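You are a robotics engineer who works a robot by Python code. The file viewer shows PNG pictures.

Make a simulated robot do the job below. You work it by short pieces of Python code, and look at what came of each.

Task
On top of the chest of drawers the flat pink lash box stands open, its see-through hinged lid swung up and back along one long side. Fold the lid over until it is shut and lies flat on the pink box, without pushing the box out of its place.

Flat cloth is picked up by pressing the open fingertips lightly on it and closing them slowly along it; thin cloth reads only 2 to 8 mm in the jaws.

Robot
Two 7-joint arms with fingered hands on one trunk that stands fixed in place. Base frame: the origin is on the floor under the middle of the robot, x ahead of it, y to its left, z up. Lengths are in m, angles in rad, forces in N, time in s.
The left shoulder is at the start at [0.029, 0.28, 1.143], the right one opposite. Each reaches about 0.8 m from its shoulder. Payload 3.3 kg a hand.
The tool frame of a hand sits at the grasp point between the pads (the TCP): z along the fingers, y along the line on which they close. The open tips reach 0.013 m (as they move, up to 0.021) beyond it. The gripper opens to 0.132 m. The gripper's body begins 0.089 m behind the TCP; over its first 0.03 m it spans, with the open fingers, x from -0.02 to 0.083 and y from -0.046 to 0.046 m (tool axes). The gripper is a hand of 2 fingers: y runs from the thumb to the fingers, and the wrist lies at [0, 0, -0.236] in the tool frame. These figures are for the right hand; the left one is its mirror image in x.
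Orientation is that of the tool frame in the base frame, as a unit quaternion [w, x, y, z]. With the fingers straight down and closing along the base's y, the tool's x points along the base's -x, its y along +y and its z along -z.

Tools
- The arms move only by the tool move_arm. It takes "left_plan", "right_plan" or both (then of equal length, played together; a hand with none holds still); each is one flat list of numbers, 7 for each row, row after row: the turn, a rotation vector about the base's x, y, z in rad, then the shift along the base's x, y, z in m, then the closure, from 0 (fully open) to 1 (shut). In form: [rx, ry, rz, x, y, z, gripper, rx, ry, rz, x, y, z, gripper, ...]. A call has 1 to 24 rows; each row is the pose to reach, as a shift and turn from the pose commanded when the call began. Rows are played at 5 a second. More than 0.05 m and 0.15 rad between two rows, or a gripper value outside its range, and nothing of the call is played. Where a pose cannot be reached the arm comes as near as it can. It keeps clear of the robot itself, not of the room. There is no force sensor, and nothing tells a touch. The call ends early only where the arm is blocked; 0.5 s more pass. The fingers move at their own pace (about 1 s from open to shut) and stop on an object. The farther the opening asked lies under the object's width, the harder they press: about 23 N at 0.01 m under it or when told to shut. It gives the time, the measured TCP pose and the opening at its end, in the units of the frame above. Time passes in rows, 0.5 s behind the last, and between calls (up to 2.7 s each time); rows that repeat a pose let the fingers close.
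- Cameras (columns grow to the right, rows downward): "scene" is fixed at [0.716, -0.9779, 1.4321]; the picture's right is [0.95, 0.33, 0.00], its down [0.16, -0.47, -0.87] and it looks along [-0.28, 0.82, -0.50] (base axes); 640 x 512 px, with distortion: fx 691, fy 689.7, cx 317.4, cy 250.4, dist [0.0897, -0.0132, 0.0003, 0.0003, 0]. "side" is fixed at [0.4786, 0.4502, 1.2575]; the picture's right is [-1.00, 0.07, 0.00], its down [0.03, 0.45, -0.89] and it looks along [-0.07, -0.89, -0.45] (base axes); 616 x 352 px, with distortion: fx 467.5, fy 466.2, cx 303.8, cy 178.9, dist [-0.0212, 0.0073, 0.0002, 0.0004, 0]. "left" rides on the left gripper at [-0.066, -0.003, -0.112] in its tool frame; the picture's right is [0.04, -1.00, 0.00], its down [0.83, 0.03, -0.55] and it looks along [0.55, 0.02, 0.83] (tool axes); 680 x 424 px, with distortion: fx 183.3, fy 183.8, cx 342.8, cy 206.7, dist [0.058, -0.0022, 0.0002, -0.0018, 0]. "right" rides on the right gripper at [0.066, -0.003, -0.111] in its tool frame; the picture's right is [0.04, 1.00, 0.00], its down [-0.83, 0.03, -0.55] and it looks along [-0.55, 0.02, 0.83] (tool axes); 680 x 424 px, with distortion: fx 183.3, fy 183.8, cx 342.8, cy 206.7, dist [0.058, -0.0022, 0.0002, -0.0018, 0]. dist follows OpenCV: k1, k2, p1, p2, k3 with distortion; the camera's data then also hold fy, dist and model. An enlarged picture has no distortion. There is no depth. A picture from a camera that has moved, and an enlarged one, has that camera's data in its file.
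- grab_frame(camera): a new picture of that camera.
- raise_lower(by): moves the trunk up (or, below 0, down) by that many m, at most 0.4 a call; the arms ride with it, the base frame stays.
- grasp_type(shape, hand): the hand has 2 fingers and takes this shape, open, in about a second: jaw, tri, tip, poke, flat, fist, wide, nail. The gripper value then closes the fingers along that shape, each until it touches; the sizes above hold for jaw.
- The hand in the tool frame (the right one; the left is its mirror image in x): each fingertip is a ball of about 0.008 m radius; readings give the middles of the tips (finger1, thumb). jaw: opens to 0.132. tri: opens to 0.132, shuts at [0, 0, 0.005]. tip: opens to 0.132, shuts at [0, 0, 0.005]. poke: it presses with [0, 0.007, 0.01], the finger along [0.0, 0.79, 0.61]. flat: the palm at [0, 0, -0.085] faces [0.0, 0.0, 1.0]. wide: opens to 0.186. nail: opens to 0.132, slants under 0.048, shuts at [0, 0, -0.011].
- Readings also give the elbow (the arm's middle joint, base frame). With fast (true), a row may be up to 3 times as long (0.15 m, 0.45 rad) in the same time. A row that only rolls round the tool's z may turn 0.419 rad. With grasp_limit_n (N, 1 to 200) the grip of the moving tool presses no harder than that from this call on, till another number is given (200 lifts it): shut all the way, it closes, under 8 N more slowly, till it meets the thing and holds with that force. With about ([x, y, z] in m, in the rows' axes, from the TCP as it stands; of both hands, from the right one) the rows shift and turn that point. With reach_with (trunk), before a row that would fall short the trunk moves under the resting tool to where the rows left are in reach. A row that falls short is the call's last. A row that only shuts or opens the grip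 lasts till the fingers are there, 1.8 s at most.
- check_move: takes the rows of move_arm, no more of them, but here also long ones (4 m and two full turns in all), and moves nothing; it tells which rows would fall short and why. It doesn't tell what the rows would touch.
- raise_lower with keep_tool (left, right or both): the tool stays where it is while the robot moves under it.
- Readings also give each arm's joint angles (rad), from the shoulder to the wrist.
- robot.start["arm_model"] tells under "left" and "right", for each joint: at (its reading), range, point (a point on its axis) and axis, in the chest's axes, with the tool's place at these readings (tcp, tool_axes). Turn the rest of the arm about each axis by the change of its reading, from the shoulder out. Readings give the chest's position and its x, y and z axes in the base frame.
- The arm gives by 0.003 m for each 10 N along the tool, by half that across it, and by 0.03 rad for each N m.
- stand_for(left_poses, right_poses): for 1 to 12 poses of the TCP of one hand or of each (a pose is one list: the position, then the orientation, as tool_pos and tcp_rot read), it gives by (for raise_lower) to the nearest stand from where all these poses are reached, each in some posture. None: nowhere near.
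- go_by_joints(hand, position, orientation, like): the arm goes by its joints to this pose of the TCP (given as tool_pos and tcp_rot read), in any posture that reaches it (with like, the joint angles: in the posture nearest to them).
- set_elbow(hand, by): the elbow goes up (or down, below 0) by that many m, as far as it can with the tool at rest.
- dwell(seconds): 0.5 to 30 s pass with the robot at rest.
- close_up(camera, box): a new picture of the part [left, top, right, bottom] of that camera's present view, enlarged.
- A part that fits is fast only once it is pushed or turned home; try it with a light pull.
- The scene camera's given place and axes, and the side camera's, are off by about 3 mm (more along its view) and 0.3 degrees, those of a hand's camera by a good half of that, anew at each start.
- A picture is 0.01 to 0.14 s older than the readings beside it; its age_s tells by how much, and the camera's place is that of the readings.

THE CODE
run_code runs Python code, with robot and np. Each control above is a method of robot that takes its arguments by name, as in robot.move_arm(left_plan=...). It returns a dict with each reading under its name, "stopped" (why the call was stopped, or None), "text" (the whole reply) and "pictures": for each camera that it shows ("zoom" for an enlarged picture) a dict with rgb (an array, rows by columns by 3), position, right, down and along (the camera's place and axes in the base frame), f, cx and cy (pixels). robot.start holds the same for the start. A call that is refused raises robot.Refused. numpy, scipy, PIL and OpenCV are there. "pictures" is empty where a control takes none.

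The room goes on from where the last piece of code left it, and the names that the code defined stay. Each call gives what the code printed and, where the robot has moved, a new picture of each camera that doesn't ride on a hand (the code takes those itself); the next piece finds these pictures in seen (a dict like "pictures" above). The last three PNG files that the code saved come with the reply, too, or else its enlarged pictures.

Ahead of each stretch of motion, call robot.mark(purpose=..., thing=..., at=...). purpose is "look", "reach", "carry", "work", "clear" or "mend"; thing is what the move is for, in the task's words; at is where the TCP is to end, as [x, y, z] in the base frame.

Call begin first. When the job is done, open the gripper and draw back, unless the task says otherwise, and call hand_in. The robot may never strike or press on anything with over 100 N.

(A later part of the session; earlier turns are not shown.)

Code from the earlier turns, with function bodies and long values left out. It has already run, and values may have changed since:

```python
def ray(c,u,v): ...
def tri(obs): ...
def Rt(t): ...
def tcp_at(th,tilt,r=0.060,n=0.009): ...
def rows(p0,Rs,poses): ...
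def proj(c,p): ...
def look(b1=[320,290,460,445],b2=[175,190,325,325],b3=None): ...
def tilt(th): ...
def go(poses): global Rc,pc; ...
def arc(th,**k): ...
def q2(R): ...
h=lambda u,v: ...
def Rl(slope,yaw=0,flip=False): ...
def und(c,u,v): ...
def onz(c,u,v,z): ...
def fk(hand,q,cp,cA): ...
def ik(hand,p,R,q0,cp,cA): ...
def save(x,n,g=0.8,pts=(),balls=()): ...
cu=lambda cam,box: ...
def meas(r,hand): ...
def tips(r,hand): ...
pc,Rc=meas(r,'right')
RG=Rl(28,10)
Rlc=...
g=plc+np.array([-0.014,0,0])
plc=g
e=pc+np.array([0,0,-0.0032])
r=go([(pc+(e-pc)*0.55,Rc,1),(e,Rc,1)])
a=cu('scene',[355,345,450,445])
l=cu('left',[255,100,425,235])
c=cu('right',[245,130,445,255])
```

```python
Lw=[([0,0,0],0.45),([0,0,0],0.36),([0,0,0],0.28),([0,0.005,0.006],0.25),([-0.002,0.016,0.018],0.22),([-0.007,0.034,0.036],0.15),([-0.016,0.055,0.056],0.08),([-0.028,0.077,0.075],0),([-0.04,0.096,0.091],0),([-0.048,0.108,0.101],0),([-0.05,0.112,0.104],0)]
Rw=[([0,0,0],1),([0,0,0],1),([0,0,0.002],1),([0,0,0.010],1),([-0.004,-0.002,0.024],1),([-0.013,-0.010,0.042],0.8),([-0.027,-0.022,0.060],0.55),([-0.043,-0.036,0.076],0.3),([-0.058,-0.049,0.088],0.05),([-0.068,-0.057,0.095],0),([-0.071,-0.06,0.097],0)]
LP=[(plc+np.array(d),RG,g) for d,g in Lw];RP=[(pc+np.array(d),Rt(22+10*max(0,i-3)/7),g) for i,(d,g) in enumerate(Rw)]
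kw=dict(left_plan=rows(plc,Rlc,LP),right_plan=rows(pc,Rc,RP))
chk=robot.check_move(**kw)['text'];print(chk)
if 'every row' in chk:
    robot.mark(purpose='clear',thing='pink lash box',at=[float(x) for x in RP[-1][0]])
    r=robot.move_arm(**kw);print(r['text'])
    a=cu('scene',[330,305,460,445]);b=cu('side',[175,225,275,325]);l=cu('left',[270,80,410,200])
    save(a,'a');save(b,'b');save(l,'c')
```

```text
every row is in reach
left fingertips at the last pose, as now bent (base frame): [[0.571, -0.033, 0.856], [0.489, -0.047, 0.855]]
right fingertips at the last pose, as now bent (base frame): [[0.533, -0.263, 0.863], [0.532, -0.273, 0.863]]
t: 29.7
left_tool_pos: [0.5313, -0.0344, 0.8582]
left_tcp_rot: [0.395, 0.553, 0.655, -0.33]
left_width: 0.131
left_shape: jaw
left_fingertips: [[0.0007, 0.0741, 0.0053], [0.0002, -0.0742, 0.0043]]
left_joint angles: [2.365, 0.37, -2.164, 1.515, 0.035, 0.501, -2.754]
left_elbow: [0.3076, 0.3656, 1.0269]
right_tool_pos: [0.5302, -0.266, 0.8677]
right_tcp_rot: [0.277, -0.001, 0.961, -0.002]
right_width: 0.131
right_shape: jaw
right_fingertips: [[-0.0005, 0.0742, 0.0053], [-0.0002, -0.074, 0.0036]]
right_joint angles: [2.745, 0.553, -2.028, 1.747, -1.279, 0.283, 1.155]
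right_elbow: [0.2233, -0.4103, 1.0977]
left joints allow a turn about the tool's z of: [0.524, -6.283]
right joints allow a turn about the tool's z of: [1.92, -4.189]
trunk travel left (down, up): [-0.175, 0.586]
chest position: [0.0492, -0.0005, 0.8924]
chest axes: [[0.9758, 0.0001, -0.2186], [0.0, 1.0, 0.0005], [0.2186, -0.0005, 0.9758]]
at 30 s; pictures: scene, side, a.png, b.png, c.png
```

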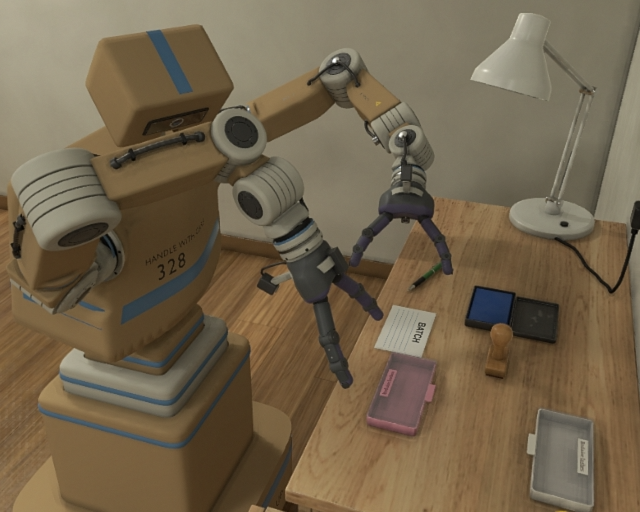

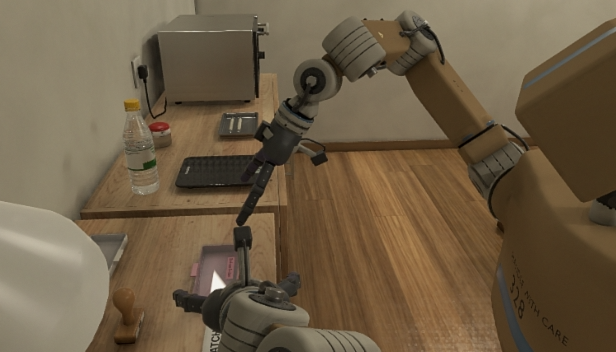

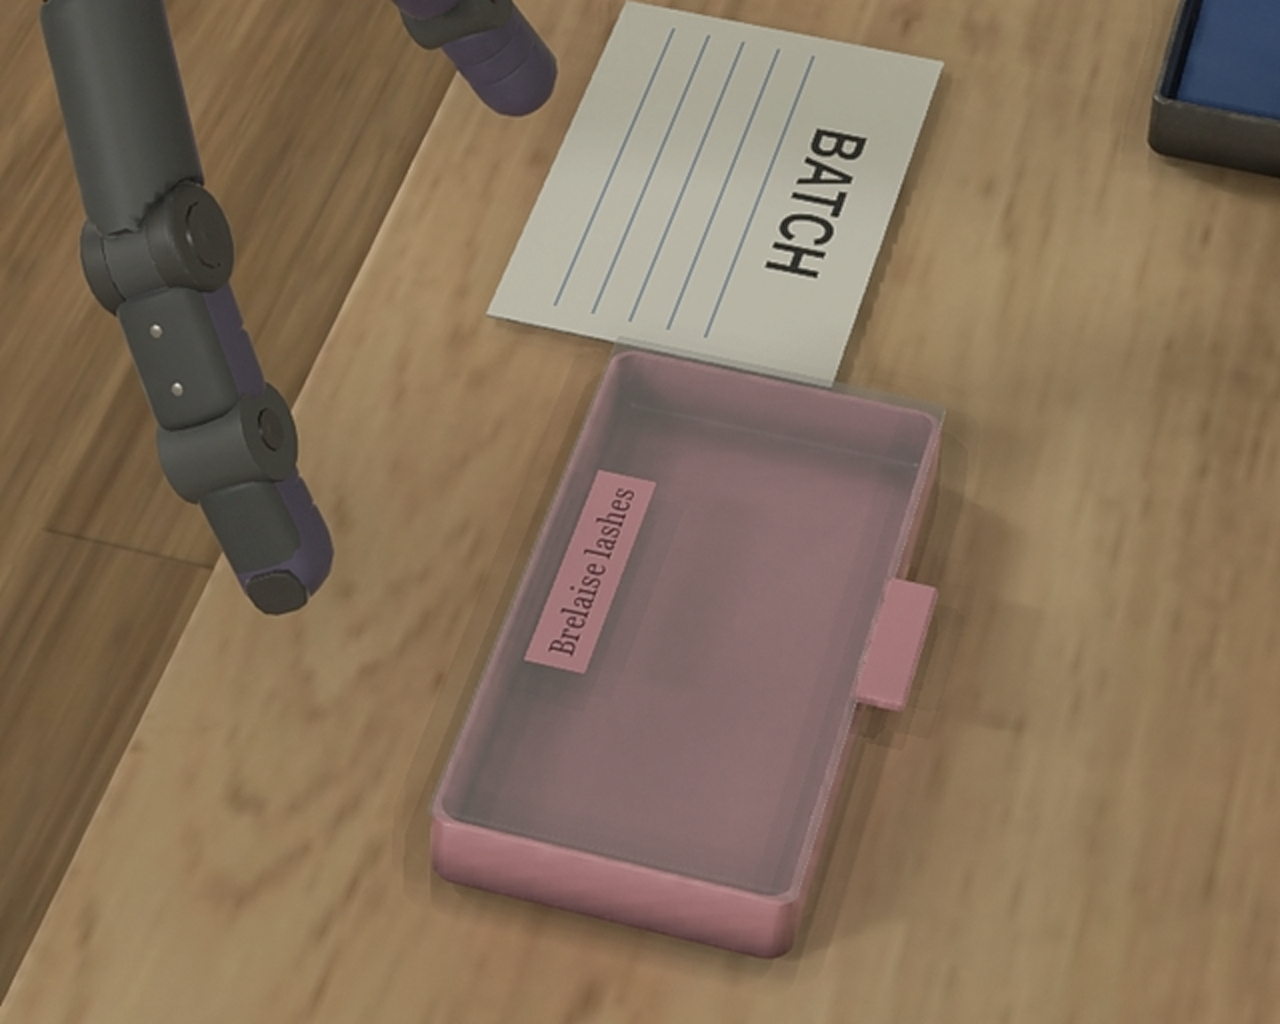

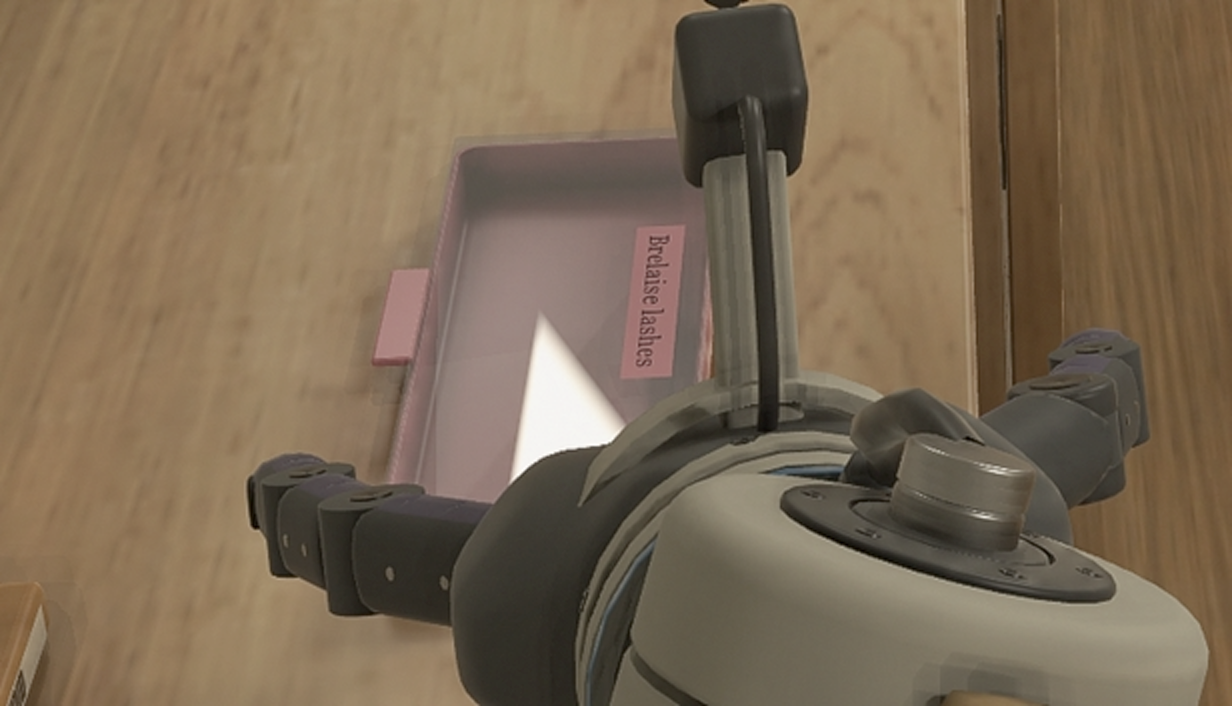

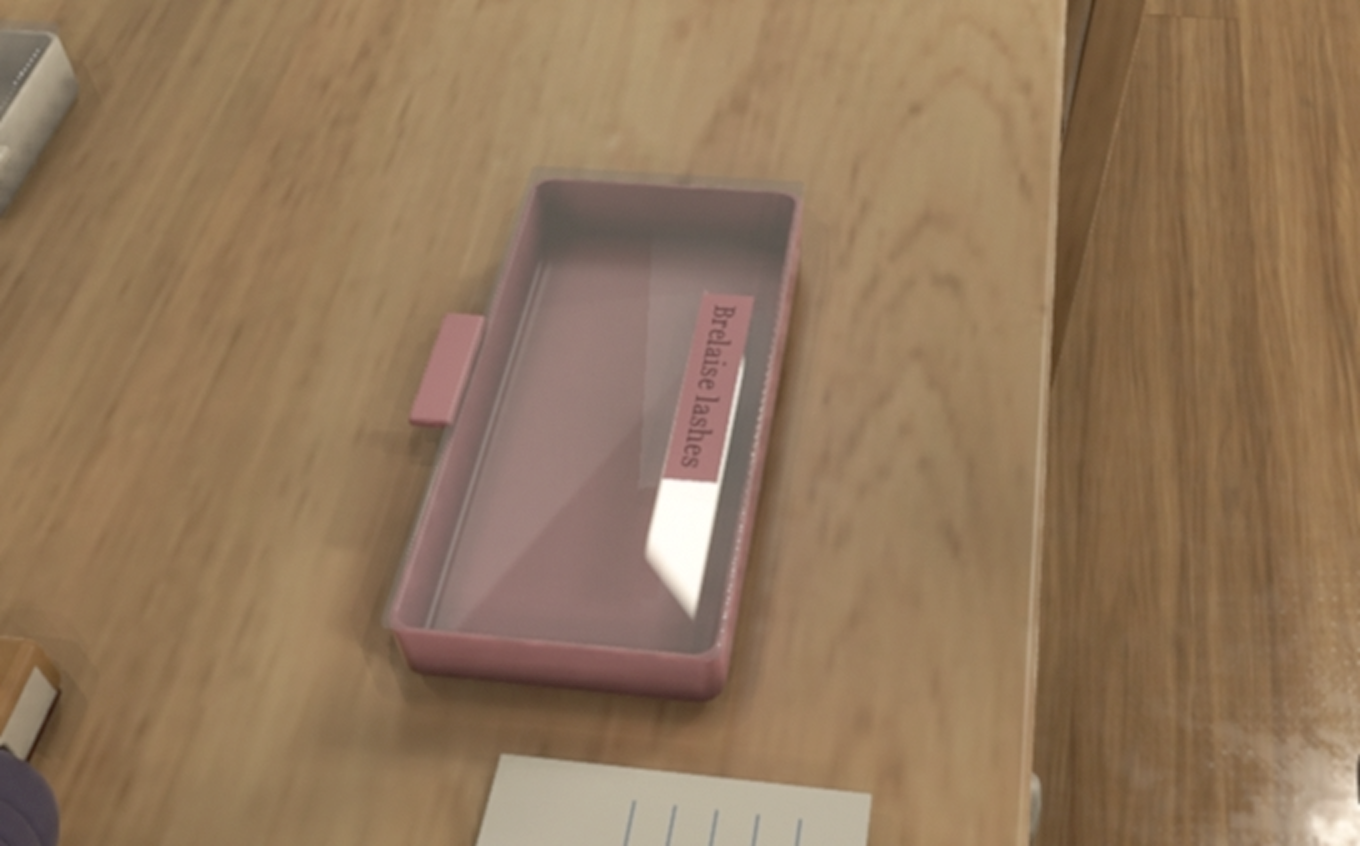

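Request:
hand_in()

```text
Handed in.
```

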